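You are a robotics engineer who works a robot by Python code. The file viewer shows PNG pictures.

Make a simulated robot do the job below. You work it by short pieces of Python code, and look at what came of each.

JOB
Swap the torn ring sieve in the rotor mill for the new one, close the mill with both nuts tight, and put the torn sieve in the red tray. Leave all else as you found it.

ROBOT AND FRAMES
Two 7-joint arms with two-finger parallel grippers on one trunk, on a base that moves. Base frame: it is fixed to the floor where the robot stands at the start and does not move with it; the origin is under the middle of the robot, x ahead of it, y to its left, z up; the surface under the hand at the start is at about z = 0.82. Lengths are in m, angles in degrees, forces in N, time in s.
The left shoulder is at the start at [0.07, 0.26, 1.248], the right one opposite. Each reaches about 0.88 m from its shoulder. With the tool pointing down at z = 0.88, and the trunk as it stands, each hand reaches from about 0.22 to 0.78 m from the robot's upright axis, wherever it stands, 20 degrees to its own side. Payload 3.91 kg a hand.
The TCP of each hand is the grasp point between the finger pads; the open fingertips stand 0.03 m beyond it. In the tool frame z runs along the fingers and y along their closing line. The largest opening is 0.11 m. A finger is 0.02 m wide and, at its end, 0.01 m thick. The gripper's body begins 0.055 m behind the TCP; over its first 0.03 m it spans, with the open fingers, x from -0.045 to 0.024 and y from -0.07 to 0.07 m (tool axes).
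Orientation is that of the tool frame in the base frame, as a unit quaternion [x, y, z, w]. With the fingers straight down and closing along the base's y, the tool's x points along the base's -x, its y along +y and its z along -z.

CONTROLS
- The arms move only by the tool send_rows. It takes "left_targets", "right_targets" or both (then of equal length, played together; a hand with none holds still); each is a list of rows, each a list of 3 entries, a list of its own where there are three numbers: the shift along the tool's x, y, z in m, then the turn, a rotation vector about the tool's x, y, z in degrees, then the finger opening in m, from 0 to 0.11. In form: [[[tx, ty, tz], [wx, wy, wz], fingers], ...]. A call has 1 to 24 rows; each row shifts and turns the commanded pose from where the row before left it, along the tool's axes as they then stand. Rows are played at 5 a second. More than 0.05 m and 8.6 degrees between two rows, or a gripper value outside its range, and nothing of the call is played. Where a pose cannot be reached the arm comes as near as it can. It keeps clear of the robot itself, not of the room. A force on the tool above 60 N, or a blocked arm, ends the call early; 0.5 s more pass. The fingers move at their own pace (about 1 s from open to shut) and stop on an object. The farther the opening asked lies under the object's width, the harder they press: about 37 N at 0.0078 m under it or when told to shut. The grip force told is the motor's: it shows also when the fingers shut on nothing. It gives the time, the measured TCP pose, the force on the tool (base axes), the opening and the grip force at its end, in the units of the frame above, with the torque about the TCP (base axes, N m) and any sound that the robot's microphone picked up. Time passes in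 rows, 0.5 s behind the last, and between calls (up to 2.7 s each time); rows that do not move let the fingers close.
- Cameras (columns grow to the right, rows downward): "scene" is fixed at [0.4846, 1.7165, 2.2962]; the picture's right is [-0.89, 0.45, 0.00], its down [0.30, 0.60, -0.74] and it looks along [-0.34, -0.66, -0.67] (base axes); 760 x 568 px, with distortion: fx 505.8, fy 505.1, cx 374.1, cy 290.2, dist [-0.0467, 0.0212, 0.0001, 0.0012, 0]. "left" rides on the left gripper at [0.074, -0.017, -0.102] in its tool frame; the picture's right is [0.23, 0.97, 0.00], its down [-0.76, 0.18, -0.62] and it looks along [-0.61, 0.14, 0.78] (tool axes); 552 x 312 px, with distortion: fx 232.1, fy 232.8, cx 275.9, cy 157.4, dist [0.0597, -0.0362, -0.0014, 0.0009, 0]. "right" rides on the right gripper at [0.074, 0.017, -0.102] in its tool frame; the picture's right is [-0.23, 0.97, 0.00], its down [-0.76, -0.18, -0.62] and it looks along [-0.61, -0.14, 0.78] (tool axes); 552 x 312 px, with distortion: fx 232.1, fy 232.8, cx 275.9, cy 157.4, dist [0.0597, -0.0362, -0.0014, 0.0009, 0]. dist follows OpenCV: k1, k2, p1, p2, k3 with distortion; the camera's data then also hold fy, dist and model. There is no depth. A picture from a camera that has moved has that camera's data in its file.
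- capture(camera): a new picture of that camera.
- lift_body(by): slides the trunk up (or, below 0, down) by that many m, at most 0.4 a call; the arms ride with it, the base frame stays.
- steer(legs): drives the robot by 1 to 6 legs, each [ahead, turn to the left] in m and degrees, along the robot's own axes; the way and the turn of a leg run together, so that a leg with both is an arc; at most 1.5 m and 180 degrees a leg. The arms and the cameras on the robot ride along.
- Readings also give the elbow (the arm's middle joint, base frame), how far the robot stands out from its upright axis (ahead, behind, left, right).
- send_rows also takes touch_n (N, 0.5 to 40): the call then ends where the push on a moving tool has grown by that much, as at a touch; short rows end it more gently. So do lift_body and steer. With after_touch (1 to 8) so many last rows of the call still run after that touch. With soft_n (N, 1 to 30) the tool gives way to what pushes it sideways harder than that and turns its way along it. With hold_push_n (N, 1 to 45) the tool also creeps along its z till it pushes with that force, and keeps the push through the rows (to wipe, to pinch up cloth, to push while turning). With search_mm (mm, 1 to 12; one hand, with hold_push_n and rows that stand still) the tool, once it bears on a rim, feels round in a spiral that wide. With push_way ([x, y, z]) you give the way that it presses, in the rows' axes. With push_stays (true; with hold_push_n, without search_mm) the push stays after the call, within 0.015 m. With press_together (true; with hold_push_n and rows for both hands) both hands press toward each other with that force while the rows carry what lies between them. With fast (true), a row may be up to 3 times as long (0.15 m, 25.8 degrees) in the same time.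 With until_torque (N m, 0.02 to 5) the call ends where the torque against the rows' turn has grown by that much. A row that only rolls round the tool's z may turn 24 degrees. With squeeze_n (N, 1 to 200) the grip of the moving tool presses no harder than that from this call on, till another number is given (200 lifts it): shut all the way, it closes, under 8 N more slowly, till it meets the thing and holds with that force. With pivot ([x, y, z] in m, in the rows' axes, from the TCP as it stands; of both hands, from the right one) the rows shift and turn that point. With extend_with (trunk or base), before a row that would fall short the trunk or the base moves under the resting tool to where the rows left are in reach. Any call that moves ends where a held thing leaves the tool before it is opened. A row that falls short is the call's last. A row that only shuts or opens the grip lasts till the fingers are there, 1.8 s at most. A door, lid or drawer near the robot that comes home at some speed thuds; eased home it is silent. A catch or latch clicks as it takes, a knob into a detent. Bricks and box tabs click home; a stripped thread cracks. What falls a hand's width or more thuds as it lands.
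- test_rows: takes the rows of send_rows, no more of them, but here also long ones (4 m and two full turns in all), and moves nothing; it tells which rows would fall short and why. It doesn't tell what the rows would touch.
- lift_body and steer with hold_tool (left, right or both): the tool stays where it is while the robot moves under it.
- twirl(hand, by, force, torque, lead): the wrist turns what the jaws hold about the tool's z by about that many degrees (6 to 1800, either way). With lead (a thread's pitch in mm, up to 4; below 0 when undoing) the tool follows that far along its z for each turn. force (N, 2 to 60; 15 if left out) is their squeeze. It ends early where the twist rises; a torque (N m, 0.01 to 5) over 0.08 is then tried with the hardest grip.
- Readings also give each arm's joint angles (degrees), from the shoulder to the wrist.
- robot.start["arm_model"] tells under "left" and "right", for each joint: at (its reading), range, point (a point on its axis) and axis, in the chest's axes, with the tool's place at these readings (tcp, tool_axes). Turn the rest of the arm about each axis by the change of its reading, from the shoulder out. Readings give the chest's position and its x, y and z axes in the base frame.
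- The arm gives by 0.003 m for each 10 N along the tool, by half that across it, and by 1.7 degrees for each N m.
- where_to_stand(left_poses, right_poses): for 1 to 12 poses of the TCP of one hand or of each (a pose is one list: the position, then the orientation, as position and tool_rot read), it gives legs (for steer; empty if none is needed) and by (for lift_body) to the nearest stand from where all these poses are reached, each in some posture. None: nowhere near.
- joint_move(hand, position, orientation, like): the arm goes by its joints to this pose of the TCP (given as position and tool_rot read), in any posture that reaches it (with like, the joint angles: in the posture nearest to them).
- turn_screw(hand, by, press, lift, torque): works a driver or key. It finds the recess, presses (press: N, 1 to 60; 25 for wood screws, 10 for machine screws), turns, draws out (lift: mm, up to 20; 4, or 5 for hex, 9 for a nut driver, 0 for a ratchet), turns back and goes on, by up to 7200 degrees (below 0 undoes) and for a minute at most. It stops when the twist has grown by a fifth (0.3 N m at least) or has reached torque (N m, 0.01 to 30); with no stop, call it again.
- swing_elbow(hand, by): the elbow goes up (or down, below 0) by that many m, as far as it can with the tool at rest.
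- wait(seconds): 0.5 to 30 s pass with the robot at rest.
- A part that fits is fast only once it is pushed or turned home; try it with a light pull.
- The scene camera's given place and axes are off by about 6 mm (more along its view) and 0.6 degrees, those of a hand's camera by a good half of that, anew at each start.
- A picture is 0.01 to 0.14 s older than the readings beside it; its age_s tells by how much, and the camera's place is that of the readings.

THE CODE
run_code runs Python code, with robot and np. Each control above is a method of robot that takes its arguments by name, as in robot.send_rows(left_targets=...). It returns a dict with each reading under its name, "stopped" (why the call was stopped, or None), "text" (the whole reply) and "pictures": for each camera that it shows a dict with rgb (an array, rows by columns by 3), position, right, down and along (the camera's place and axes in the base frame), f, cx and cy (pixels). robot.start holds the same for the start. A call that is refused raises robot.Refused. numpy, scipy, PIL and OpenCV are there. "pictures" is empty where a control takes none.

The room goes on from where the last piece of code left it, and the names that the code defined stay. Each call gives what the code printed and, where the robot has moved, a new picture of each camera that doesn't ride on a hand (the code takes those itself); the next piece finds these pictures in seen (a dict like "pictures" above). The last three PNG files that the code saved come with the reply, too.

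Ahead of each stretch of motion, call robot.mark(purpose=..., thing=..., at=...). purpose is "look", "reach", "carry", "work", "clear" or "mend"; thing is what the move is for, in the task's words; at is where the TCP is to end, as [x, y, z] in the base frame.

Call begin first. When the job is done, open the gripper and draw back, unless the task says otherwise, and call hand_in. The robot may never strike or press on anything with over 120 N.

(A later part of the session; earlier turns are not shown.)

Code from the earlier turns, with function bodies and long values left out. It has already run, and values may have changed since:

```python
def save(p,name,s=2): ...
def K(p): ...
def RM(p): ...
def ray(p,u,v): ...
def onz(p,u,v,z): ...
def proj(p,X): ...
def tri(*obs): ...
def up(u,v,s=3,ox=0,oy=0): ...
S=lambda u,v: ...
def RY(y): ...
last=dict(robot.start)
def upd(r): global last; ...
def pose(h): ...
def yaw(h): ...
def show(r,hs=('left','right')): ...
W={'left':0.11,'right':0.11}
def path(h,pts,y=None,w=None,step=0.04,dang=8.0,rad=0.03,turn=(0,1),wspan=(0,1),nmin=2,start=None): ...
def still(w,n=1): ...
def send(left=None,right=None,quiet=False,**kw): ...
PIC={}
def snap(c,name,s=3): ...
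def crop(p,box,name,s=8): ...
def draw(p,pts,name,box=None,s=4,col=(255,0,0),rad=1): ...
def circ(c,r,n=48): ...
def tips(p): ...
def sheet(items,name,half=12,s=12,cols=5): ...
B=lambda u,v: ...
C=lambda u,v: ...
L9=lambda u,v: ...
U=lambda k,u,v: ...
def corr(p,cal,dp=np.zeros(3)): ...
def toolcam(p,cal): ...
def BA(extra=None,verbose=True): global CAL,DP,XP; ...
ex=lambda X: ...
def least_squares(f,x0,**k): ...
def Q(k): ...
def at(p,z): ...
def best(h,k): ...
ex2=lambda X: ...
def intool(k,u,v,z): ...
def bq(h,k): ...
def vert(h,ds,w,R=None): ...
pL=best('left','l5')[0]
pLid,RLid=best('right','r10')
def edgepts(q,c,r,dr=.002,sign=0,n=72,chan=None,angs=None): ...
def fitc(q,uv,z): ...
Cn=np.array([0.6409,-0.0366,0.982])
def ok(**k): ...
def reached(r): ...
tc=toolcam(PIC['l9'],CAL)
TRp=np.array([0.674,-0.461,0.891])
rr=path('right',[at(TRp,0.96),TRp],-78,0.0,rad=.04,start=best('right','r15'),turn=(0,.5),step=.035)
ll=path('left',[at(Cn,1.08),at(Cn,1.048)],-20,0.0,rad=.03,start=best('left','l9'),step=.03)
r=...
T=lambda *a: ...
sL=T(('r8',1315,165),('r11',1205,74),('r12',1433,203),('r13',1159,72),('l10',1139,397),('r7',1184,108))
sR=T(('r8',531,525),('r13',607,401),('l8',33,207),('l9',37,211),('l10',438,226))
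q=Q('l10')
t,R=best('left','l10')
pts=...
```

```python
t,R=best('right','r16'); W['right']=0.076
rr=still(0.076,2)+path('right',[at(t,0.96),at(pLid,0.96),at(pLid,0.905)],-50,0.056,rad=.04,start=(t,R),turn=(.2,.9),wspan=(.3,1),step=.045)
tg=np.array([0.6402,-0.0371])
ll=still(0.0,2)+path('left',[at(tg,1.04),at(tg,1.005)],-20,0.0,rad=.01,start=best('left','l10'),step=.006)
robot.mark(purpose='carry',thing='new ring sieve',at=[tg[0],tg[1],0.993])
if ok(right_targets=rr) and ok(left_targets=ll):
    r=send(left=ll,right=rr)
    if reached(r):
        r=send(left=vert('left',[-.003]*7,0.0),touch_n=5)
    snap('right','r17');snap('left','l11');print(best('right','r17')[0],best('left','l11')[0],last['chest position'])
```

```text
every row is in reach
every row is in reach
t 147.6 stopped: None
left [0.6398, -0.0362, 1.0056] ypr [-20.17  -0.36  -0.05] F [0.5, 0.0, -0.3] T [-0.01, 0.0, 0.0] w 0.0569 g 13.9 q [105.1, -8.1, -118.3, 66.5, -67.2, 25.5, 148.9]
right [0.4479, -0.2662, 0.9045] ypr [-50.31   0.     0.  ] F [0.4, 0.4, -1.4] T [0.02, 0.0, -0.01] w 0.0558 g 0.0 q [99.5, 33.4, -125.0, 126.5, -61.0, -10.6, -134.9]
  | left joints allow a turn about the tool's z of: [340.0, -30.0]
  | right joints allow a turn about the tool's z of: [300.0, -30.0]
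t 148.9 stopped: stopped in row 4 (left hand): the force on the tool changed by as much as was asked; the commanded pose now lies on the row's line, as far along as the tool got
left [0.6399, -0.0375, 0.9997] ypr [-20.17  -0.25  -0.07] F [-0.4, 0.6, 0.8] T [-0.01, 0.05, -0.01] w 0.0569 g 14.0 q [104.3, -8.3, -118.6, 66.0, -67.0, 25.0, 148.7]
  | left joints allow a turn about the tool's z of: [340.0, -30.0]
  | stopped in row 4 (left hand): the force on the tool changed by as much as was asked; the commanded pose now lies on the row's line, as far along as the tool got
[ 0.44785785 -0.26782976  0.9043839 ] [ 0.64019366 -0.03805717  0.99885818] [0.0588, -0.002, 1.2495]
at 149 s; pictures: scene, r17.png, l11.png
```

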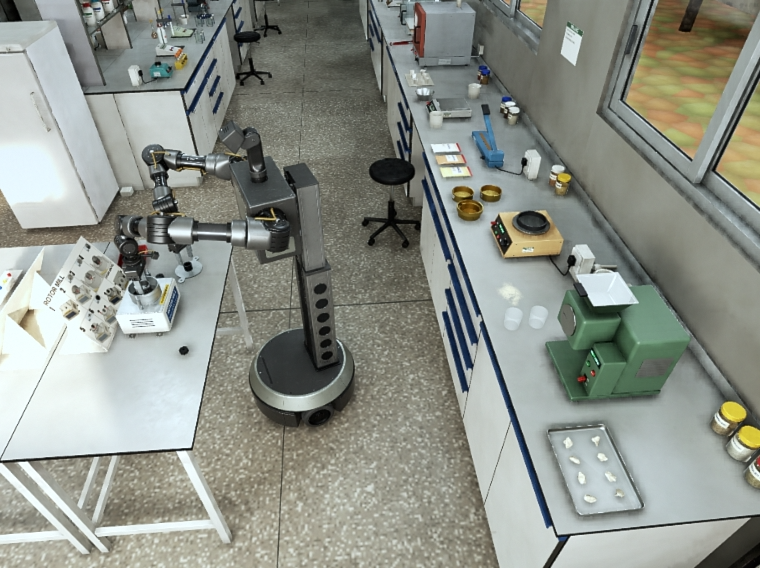

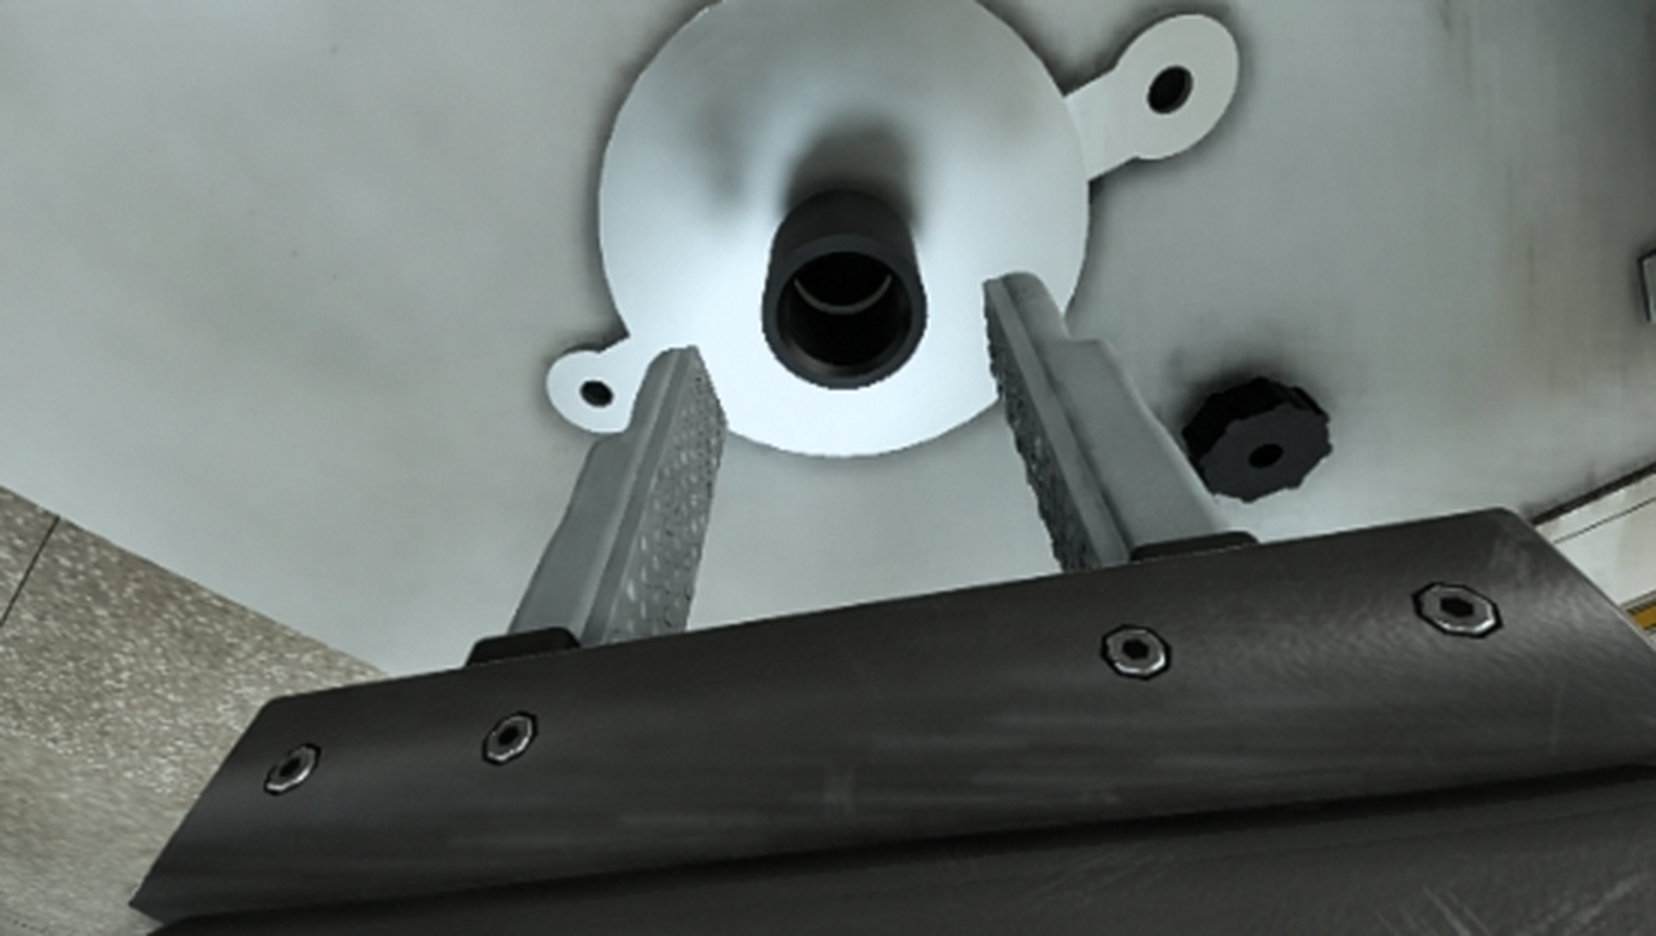

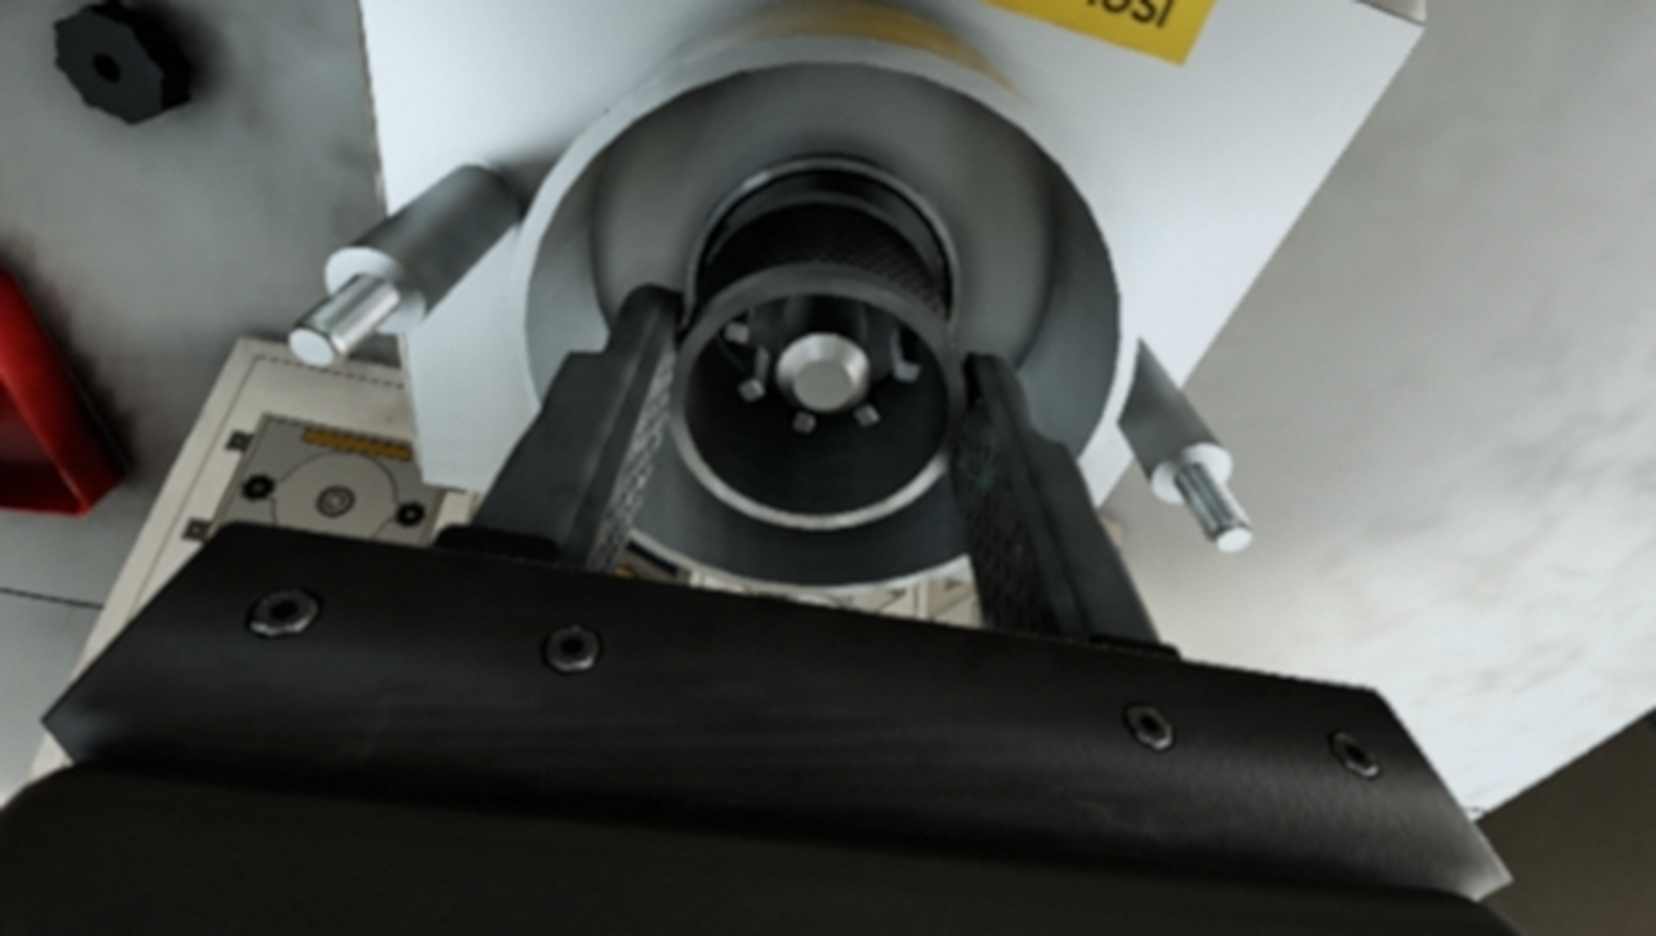

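```python
tc8=toolcam(PIC['l8'],CAL); tc11=toolcam(PIC['l11'],CAL); tcr=toolcam(PIC['r15'],CAL); tcr12=toolcam(PIC['r12'],CAL)
for nm,tc,z0 in (('new',tc8,.055),('torn',tcr,.054)):
    uo=edgepts(tc,[0,0,z0],.027,.004,1,angs=np.r_[-45:46:5]+(-11 if nm=='new' else 11)); ui=edgepts(tc,[0,0,z0],.0265,.004,-1,angs=np.r_[135:226:5]+(-11 if nm=='new' else 11))
    for z in (.051,.053,.055): print(nm,z,fitc(tc,uo,z),fitc(tc,ui,z))
us=edgepts(tc11,[0,0,.056],.031,.002,1,angs=np.r_[-95:80:5])
for z in (.053,.055,.057): print('seat',z,fitc(tc11,us,z))
ut=edgepts(tc11,[0,0,.011],.0252,.002,1)
for z in (.009,.010,.011): print('top',z,fitc(tc11,ut,z))
ut=edgepts(toolcam(PIC['r16'],CAL),[0,0,.010],.0252,.002,1)
for z in (.009,.010,.011): print('top torn',z,fitc(toolcam(PIC['r16'],CAL),ut,z))
def gam(p,g=.55): q=dict(p); q['rgb']=((p['rgb']/255.)**g*255).astype(np.uint8); return q
crop(gam(PIC['l11']),(210,35,340,185),'a.png',8);crop(gam(PIC['r12']),(218,35,348,185),'b.png',8)
draw(tc8,np.vstack([circ([0,0,.011],.0285),circ([0,0,.011],.025),circ([0,0,.055],.025),circ([0,0,.055],.0285)]),'c.png',(210,35,340,185),8)
```

```text
new 0.051 (array([ 0.    , -0.0009,  0.0274]), 0.05, 19) (array([-0.0006, -0.0008,  0.0254]), 0.06, 19)
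new 0.053 (array([-0.0009, -0.0007,  0.0277]), 0.05, 19) (array([-0.0016, -0.0006,  0.0258]), 0.06, 19)
new 0.055 (array([-0.0018, -0.0005,  0.0281]), 0.05, 19) (array([-0.0025, -0.0004,  0.0261]), 0.07, 19)
torn 0.051 (array([0.0159, 0.0005, 0.0129]), 0.82, 15) (array([ 0.0007, -0.0001,  0.0257]), 0.08, 19)
torn 0.053 (array([0.0088, 0.0023, 0.0194]), 0.48, 15) (array([-0.0002, -0.0003,  0.0261]), 0.08, 19)
torn 0.055 (array([ 0.0137, -0.0003,  0.0141]), 0.79, 15) (array([-0.0011, -0.0005,  0.0264]), 0.08, 19)
seat 0.053 (array([0.0016, 0.0003, 0.0304]), 0.05, 35)
seat 0.055 (array([0.0007, 0.0005, 0.0308]), 0.05, 35)
seat 0.057 (array([-0.0002,  0.0007,  0.0312]), 0.05, 35)
top 0.009 (array([-0.0007, -0.0005,  0.025 ]), 0.09, 62)
top 0.01 (array([-0.0014, -0.0004,  0.0252]), 0.09, 62)
top 0.011 (array([-0.0021, -0.0002,  0.0255]), 0.1, 62)
top torn 0.009 (array([-0.0003,  0.0003,  0.0255]), 0.05, 71)
top torn 0.01 (array([-0.0009,  0.0002,  0.0257]), 0.05, 71)
top torn 0.011 (array([-0.0016,  0.    ,  0.026 ]), 0.05, 71)
at 149 s; pictures: a.png, b.png, c.png
```

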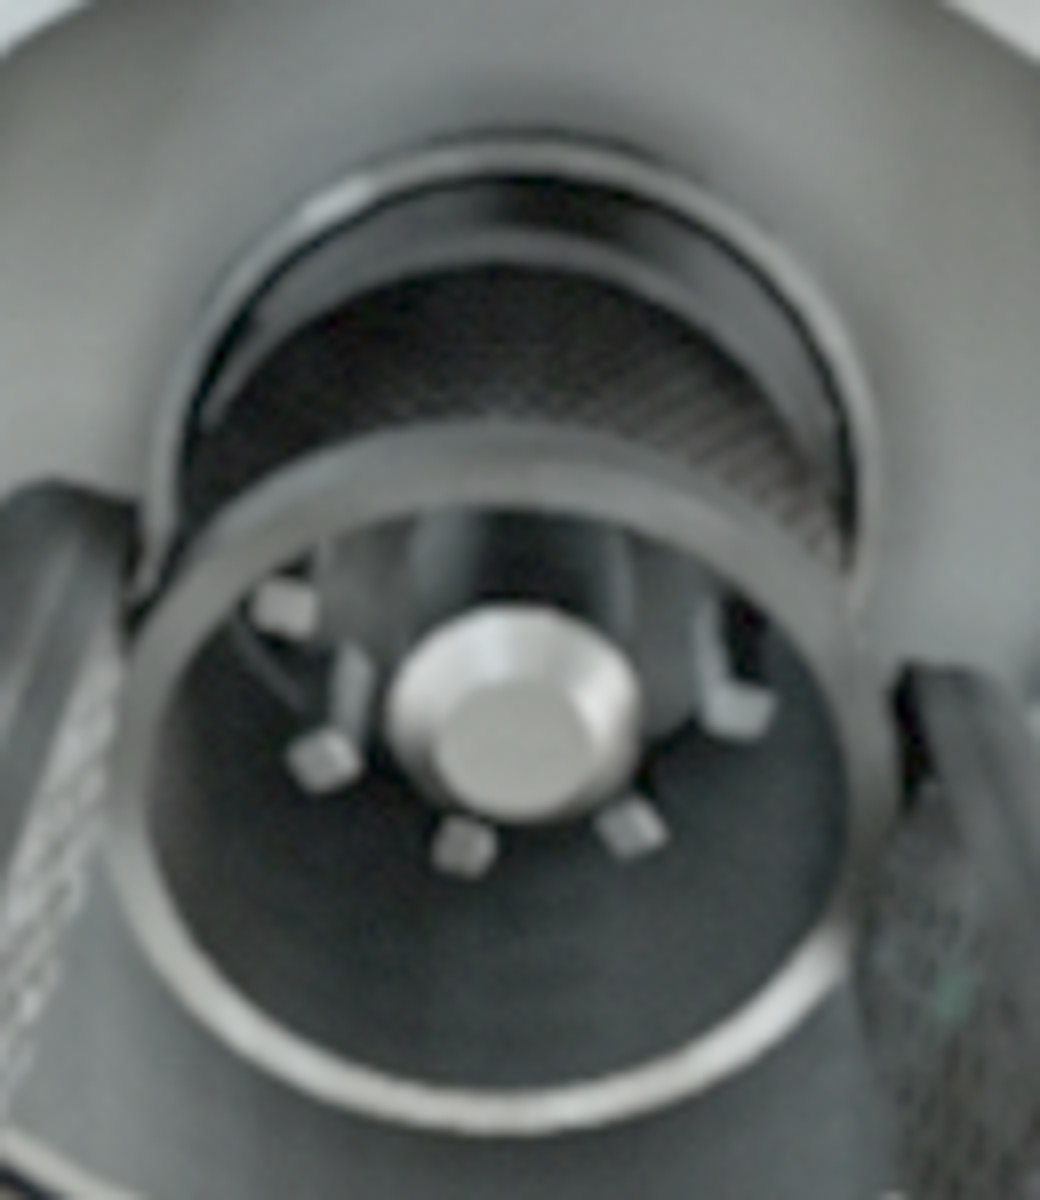

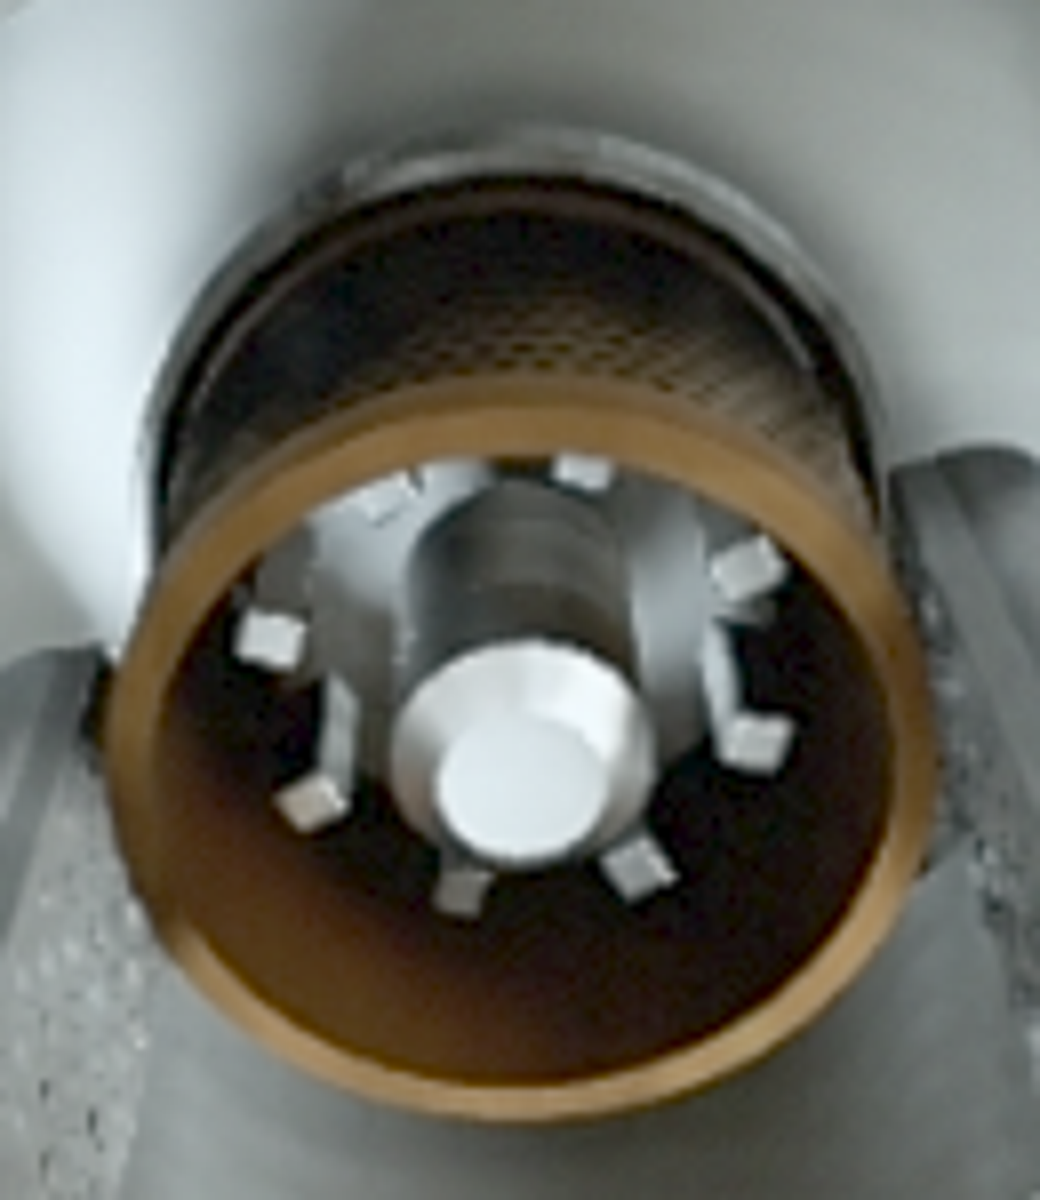

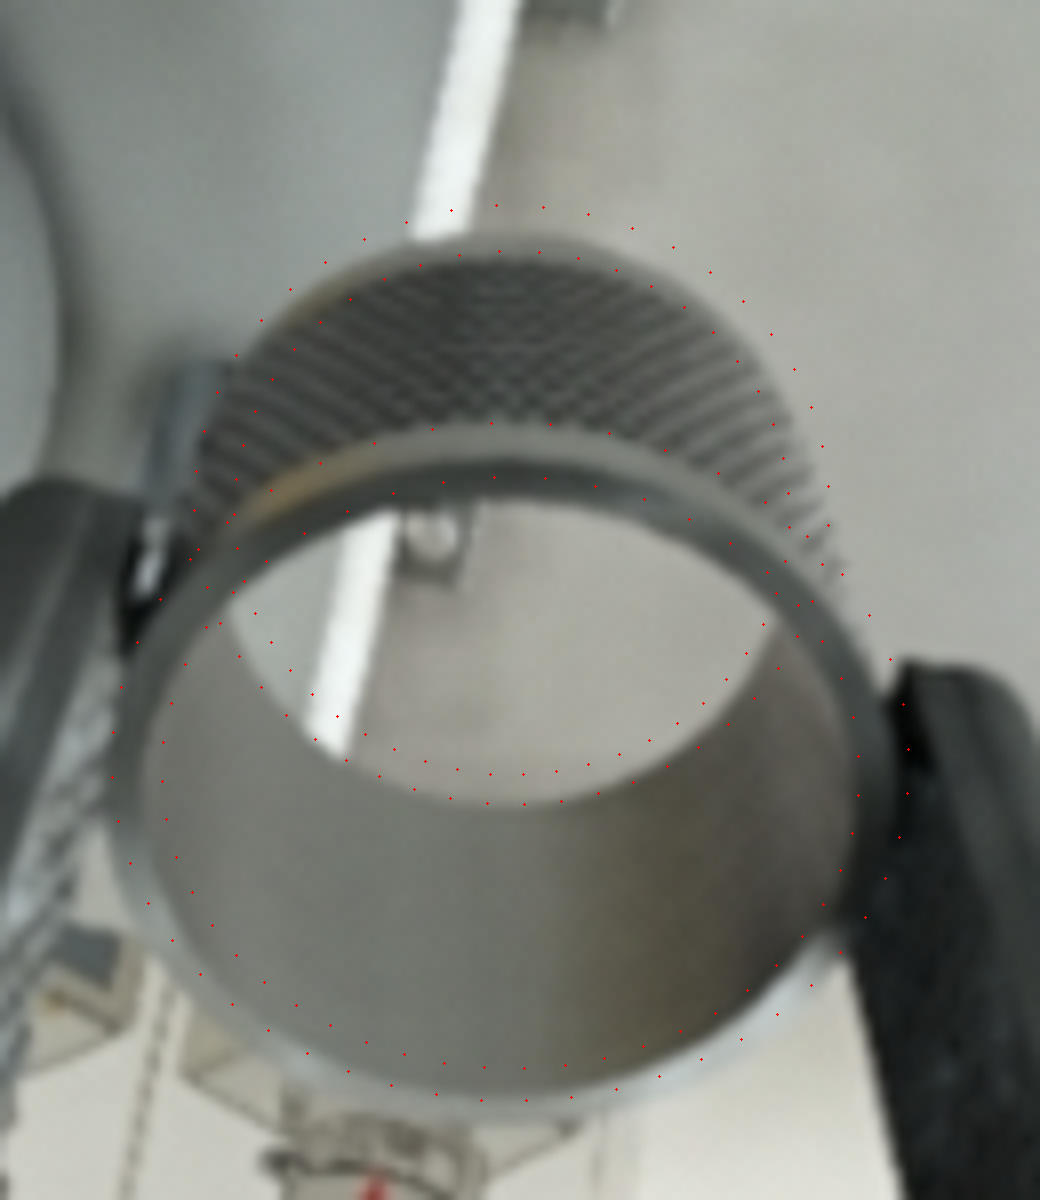

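```python
robot.mark(purpose='work',thing='new ring sieve',at=[0.638,-0.036,0.993])
rows=[[[.0014,.0005,-.0003],[0,0,0],0.0],[[.0013,.0005,0],[0,0,0],0.0]]+[[[0,0,.002],[0,0,0],0.0]]*7
r=send(left=rows,touch_n=6)
snap('left','l12');print(best('left','l12')[0]);crop(gam(PIC['l12']),(210,35,340,185),'a.png',8)
```

```text
t 151.1 stopped: stopped in row 8 (left hand): the force on the tool changed by as much as was asked; the commanded pose now lies on the row's line, as far along as the tool got
left [0.6384, -0.0348, 0.9926] ypr [-20.17  -0.34   0.06] F [-0.1, -0.3, 1.4] T [0.0, -0.05, 0.0] w 0.0569 g 14.3 q [103.6, -7.7, -118.2, 67.0, -66.9, 23.8, 149.1]
  | left joints allow a turn about the tool's z of: [340.0, -30.0]
  | stopped in row 8 (left hand): the force on the tool changed by as much as was asked; the commanded pose now lies on the row's line, as far along as the tool got
[ 0.63835519 -0.03531813  0.99299425]
at 151 s; pictures: scene, l12.png, a.png
```

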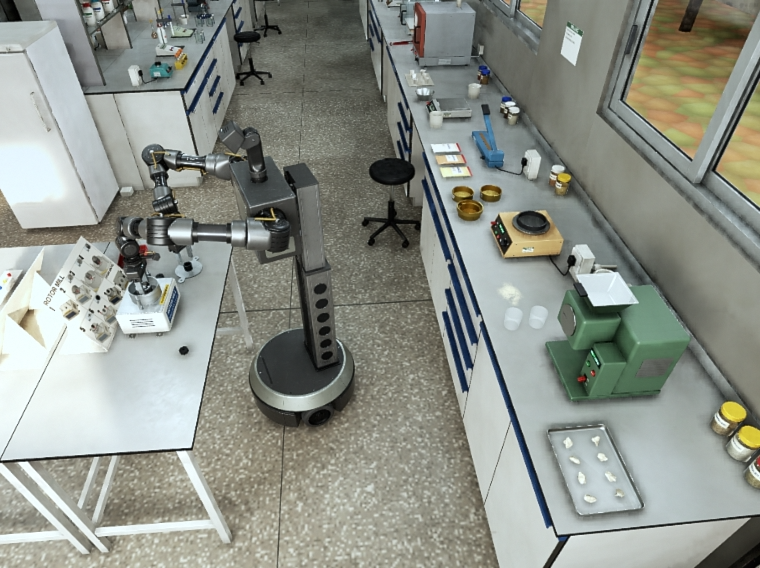

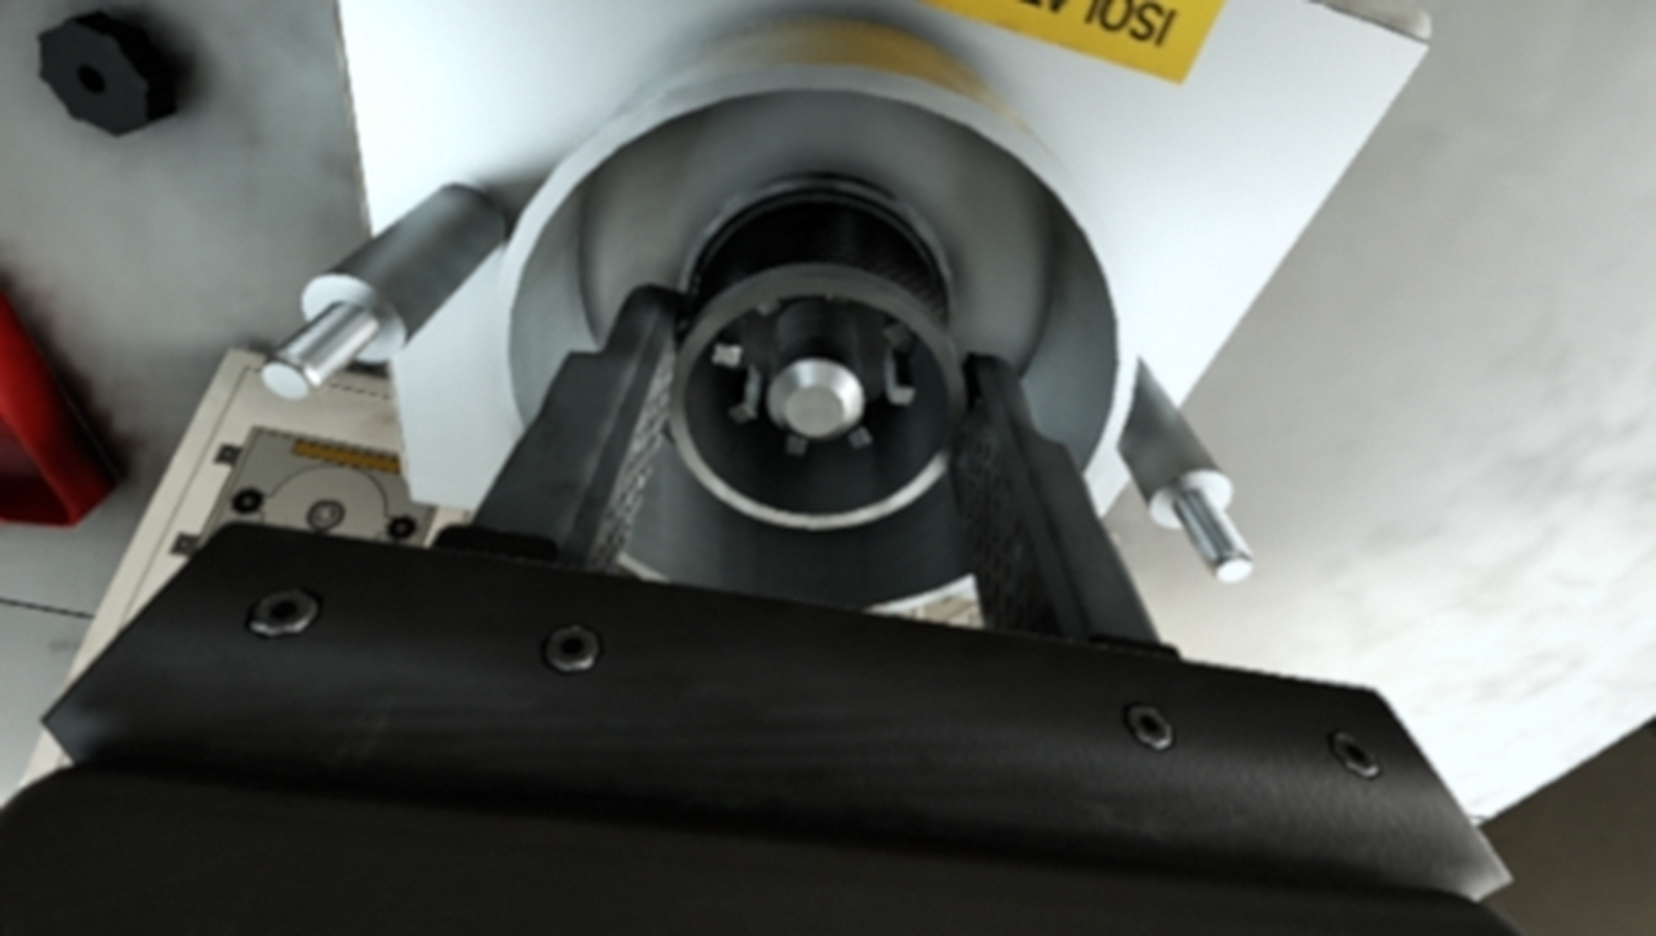

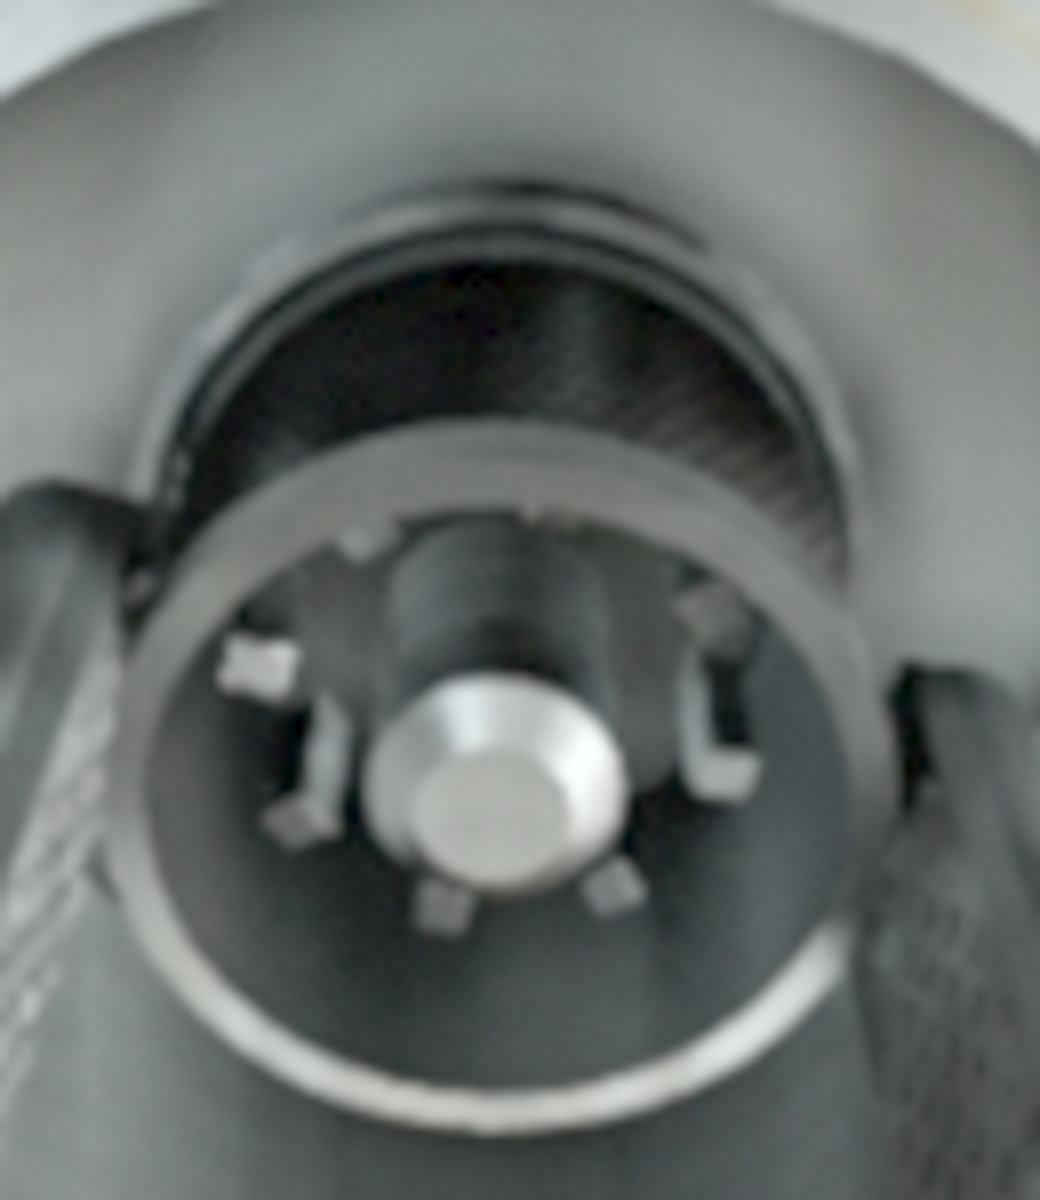

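```python
def blob(k,u,v,half=14,fr=.5):
    g=PIC[k]['rgb'].astype(float).mean(2); u0,v0=int(round(u)),int(round(v))
    return g[v0-half:v0+half+1,u0-half:u0+half+1]
def hole(q,u,v,z,r=.005,sign=1,dr=.002):
    c=onz(q,*up(u,v),z)
    for i in range(2):
        f=fitc(q,edgepts(q,c,r,dr,sign),z); c=np.r_[f[0][:2],z]
    return f[0]
for k,a,b in (('r10',(1269,133),(547,482)),('r17',(1170,90),(597,393))):
    A,Bh=hole(Q(k),*a,.828),hole(Q(k),*b,.828); d=A-Bh
    print(k,A,Bh,(A+Bh)/2,np.hypot(*d[:2]),np.degrees(np.arctan2(d[1],d[0])))
cl=(A+Bh)[:2]/2
t,R=best('left','l12'); W['left']=0.068
ll=still(0.068,2)+vert('left',[.008,.016],0.068)+path('left',[at(t,1.075),at(pL,1.06),at(pL,0.90)],-10,0.05,rad=.05,start=(t+[0,0,.024],R),turn=(.3,.8),wspan=(.3,1),step=.04)
rr=still(W['right'],8)+path('right',[at(cl,0.89),at(cl,0.861)],-50,0.052,rad=.01,start=best('right','r17'),step=.012)+still(.052,1)+still(0.0,1)
robot.mark(purpose='reach',thing='mill lid',at=[cl[0],cl[1],0.861])
if np.linalg.norm(cl-pLid[:2])<.004 and ok(right_targets=rr) and ok(left_targets=ll):
    r=send(left=ll,right=rr,squeeze_n=30)
    snap('right','r18');snap('left','l13');print(best('right','r18')[0],best('left','l13')[0])
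```

```text
r10 [ 0.4955 -0.2022  0.0046] [ 0.4012 -0.3355  0.0046] [ 0.44835 -0.26885  0.0046 ] 0.16328312833847838 54.72338617729838
r17 [ 0.4948 -0.202   0.0046] [ 0.4006 -0.3353  0.0045] [ 0.4477  -0.26865  0.00455] 0.1632253963082951 54.752042717522436
every row is in reach
every row is in reach
t 155.6 stopped: None
left [0.5657, 0.2397, 0.9015] ypr [-9.98  0.7   0.05] F [0.1, 0.1, -1.2] T [-0.01, 0.0, -0.01] w 0.0491 g 0.1 q [97.3, 34.1, -120.8, 105.6, -63.0, -0.5, 152.6]
right [0.4468, -0.2688, 0.8622] ypr [-49.9    0.1   -0.05] F [0.5, 0.4, 0.2] T [-0.27, 0.23, -0.05] w 0.0365 g 29.1 q [93.5, 32.9, -126.3, 121.9, -58.4, -14.7, -139.4]
  | left joints allow a turn about the tool's z of: [330.0, -20.0]
  | right joints allow a turn about the tool's z of: [310.0, -30.0]
[ 0.44786426 -0.26926176  0.86212824] [0.56559183 0.23965431 0.90157561]
at 156 s; pictures: scene, r18.png, l13.png
```

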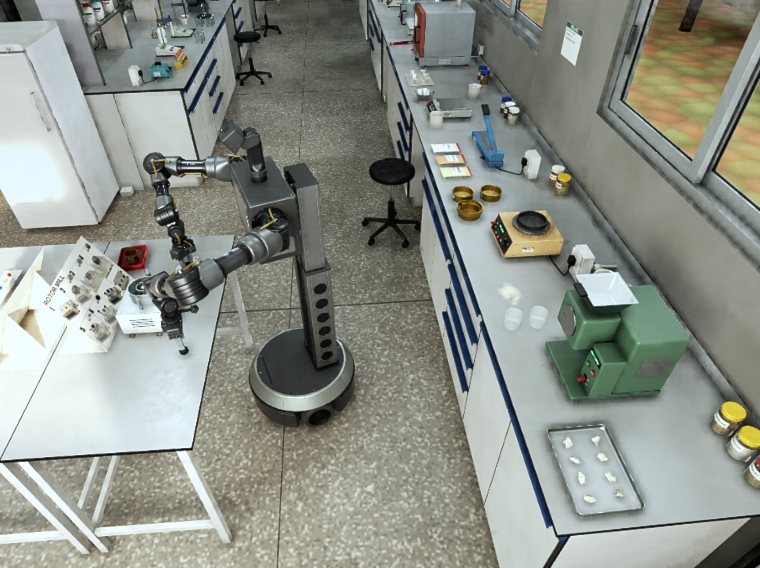

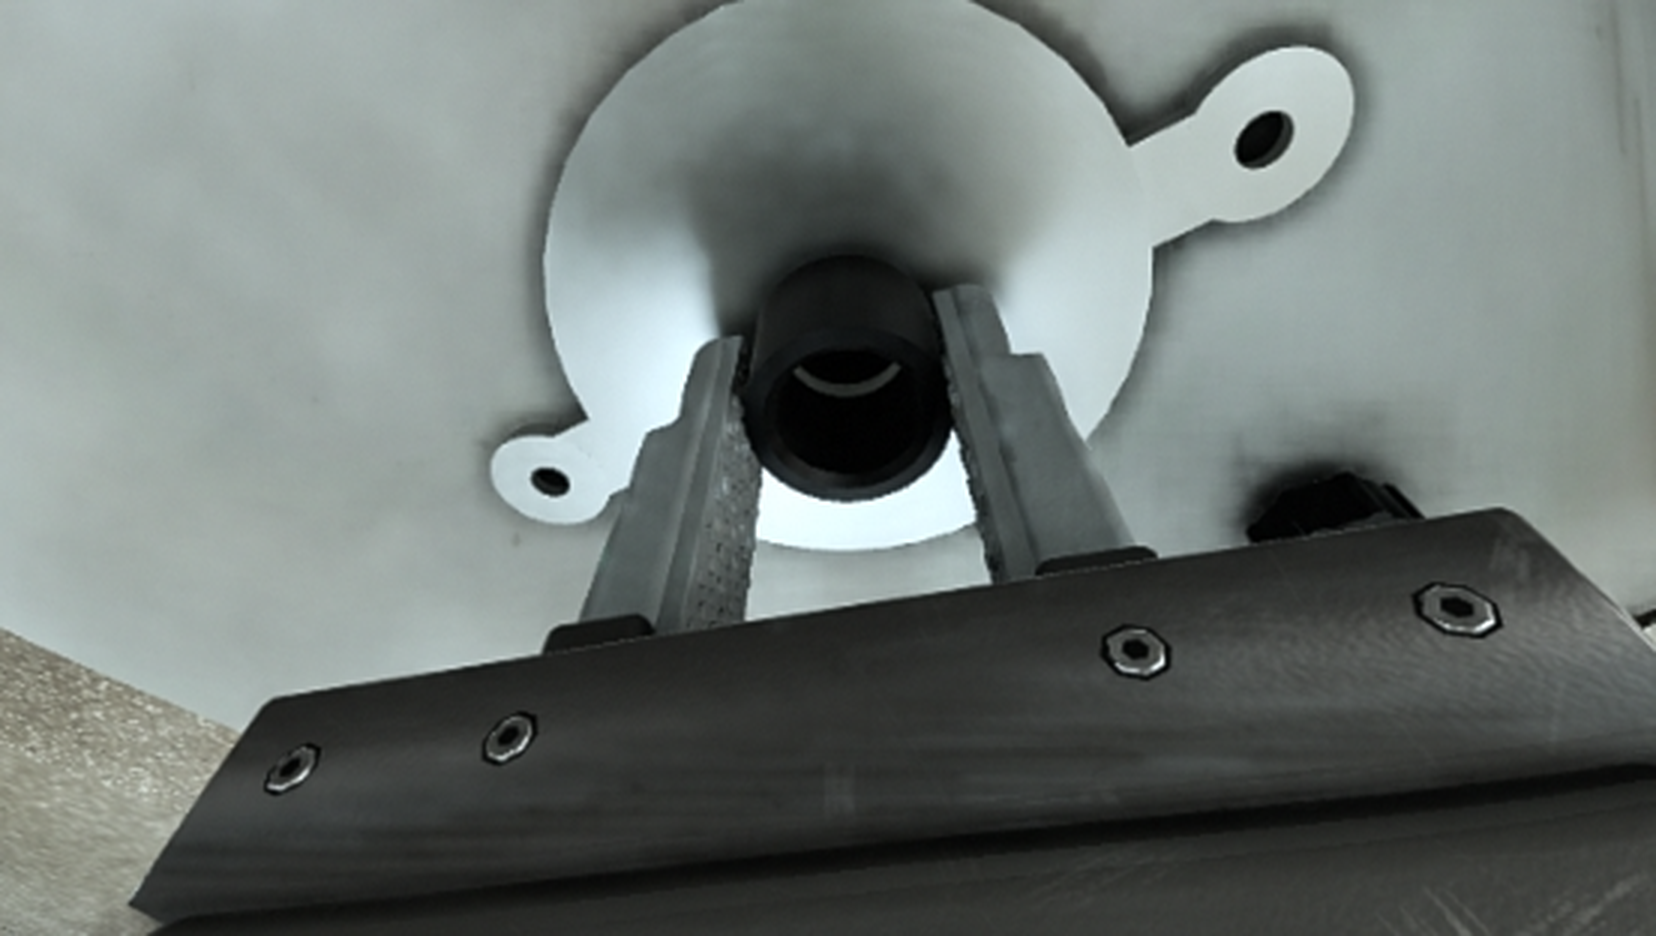

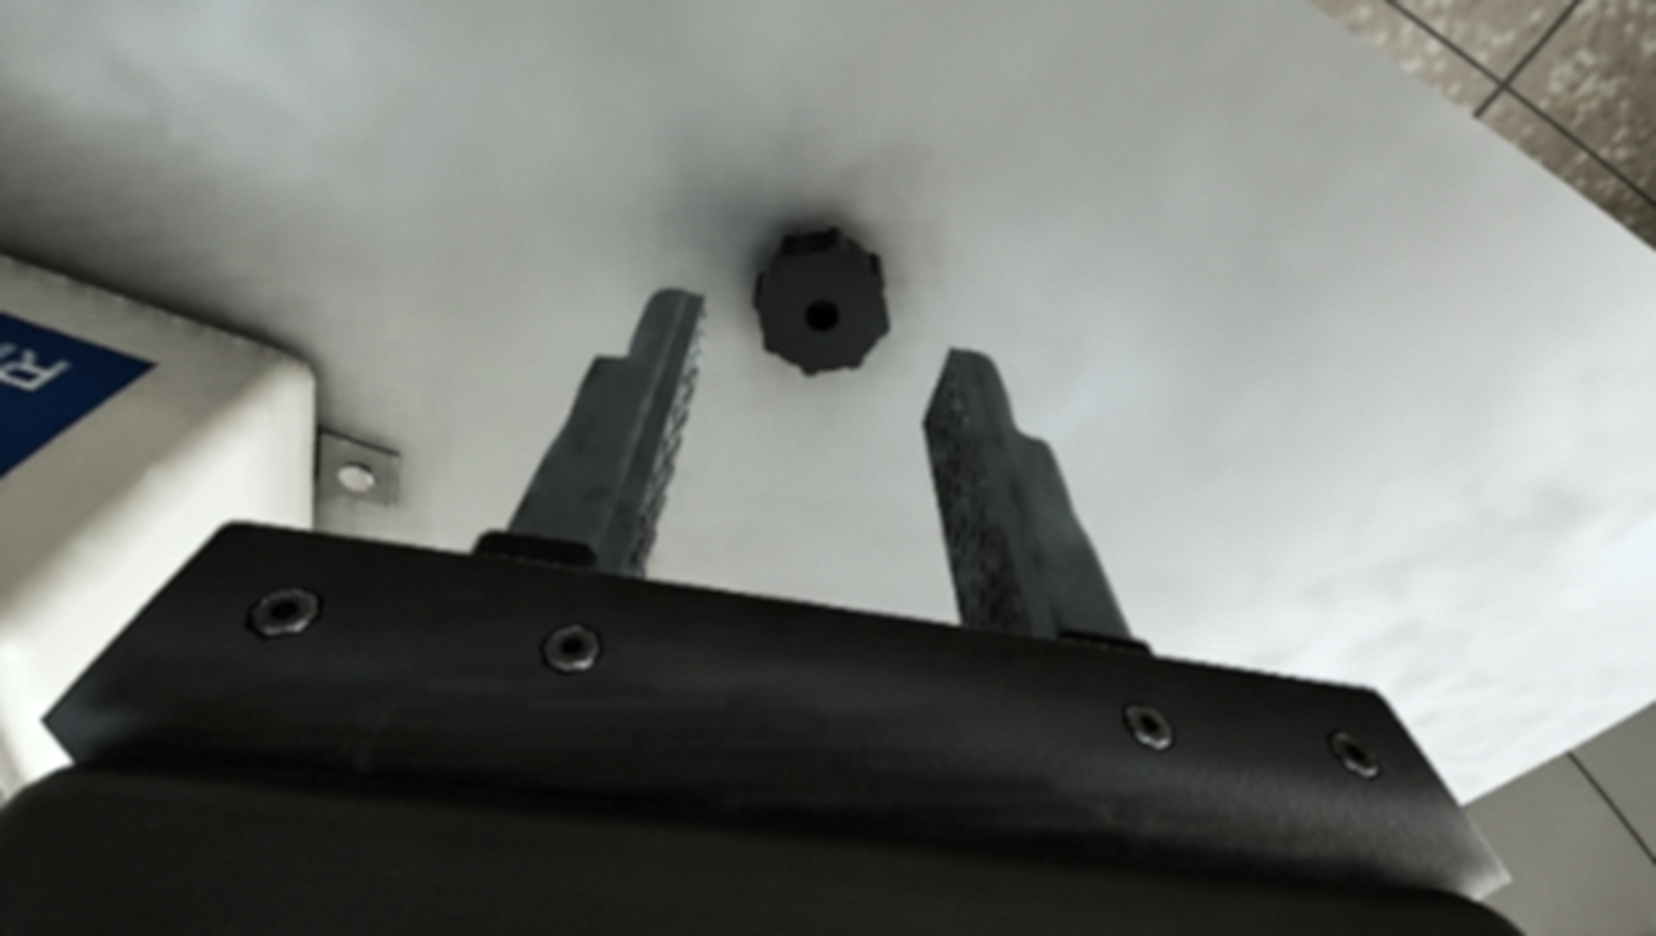

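```python
t8,R8=best('right','r8'); t,R=best('right','r18')
rr=path('right',[at(t,1.075),at(t8,1.075),at(t8,1.045)],-36.9,0.0,rad=.07,start=(t,R),turn=(.1,.9),step=.04)
robot.mark(purpose='carry',thing='mill lid',at=t8.tolist())
if ok(right_targets=rr):
    r=send(right=rr)
    snap('right','r19');print(best('right','r19')[0])
```

```text
every row is in reach
t 159.3 stopped: None
right [0.6394, -0.0342, 1.0418] ypr [-36.94  -0.22   0.07] F [0.0, -0.2, -4.5] T [-0.02, 0.0, -0.02] w 0.0365 g 28.6 q [110.7, -7.5, -120.6, 69.5, -65.4, 30.4, -158.0]
  | right joints allow a turn about the tool's z of: [340.0, -30.0]
[ 0.64066775 -0.03491456  1.04297593]
at 159 s; pictures: scene, r19.png
```

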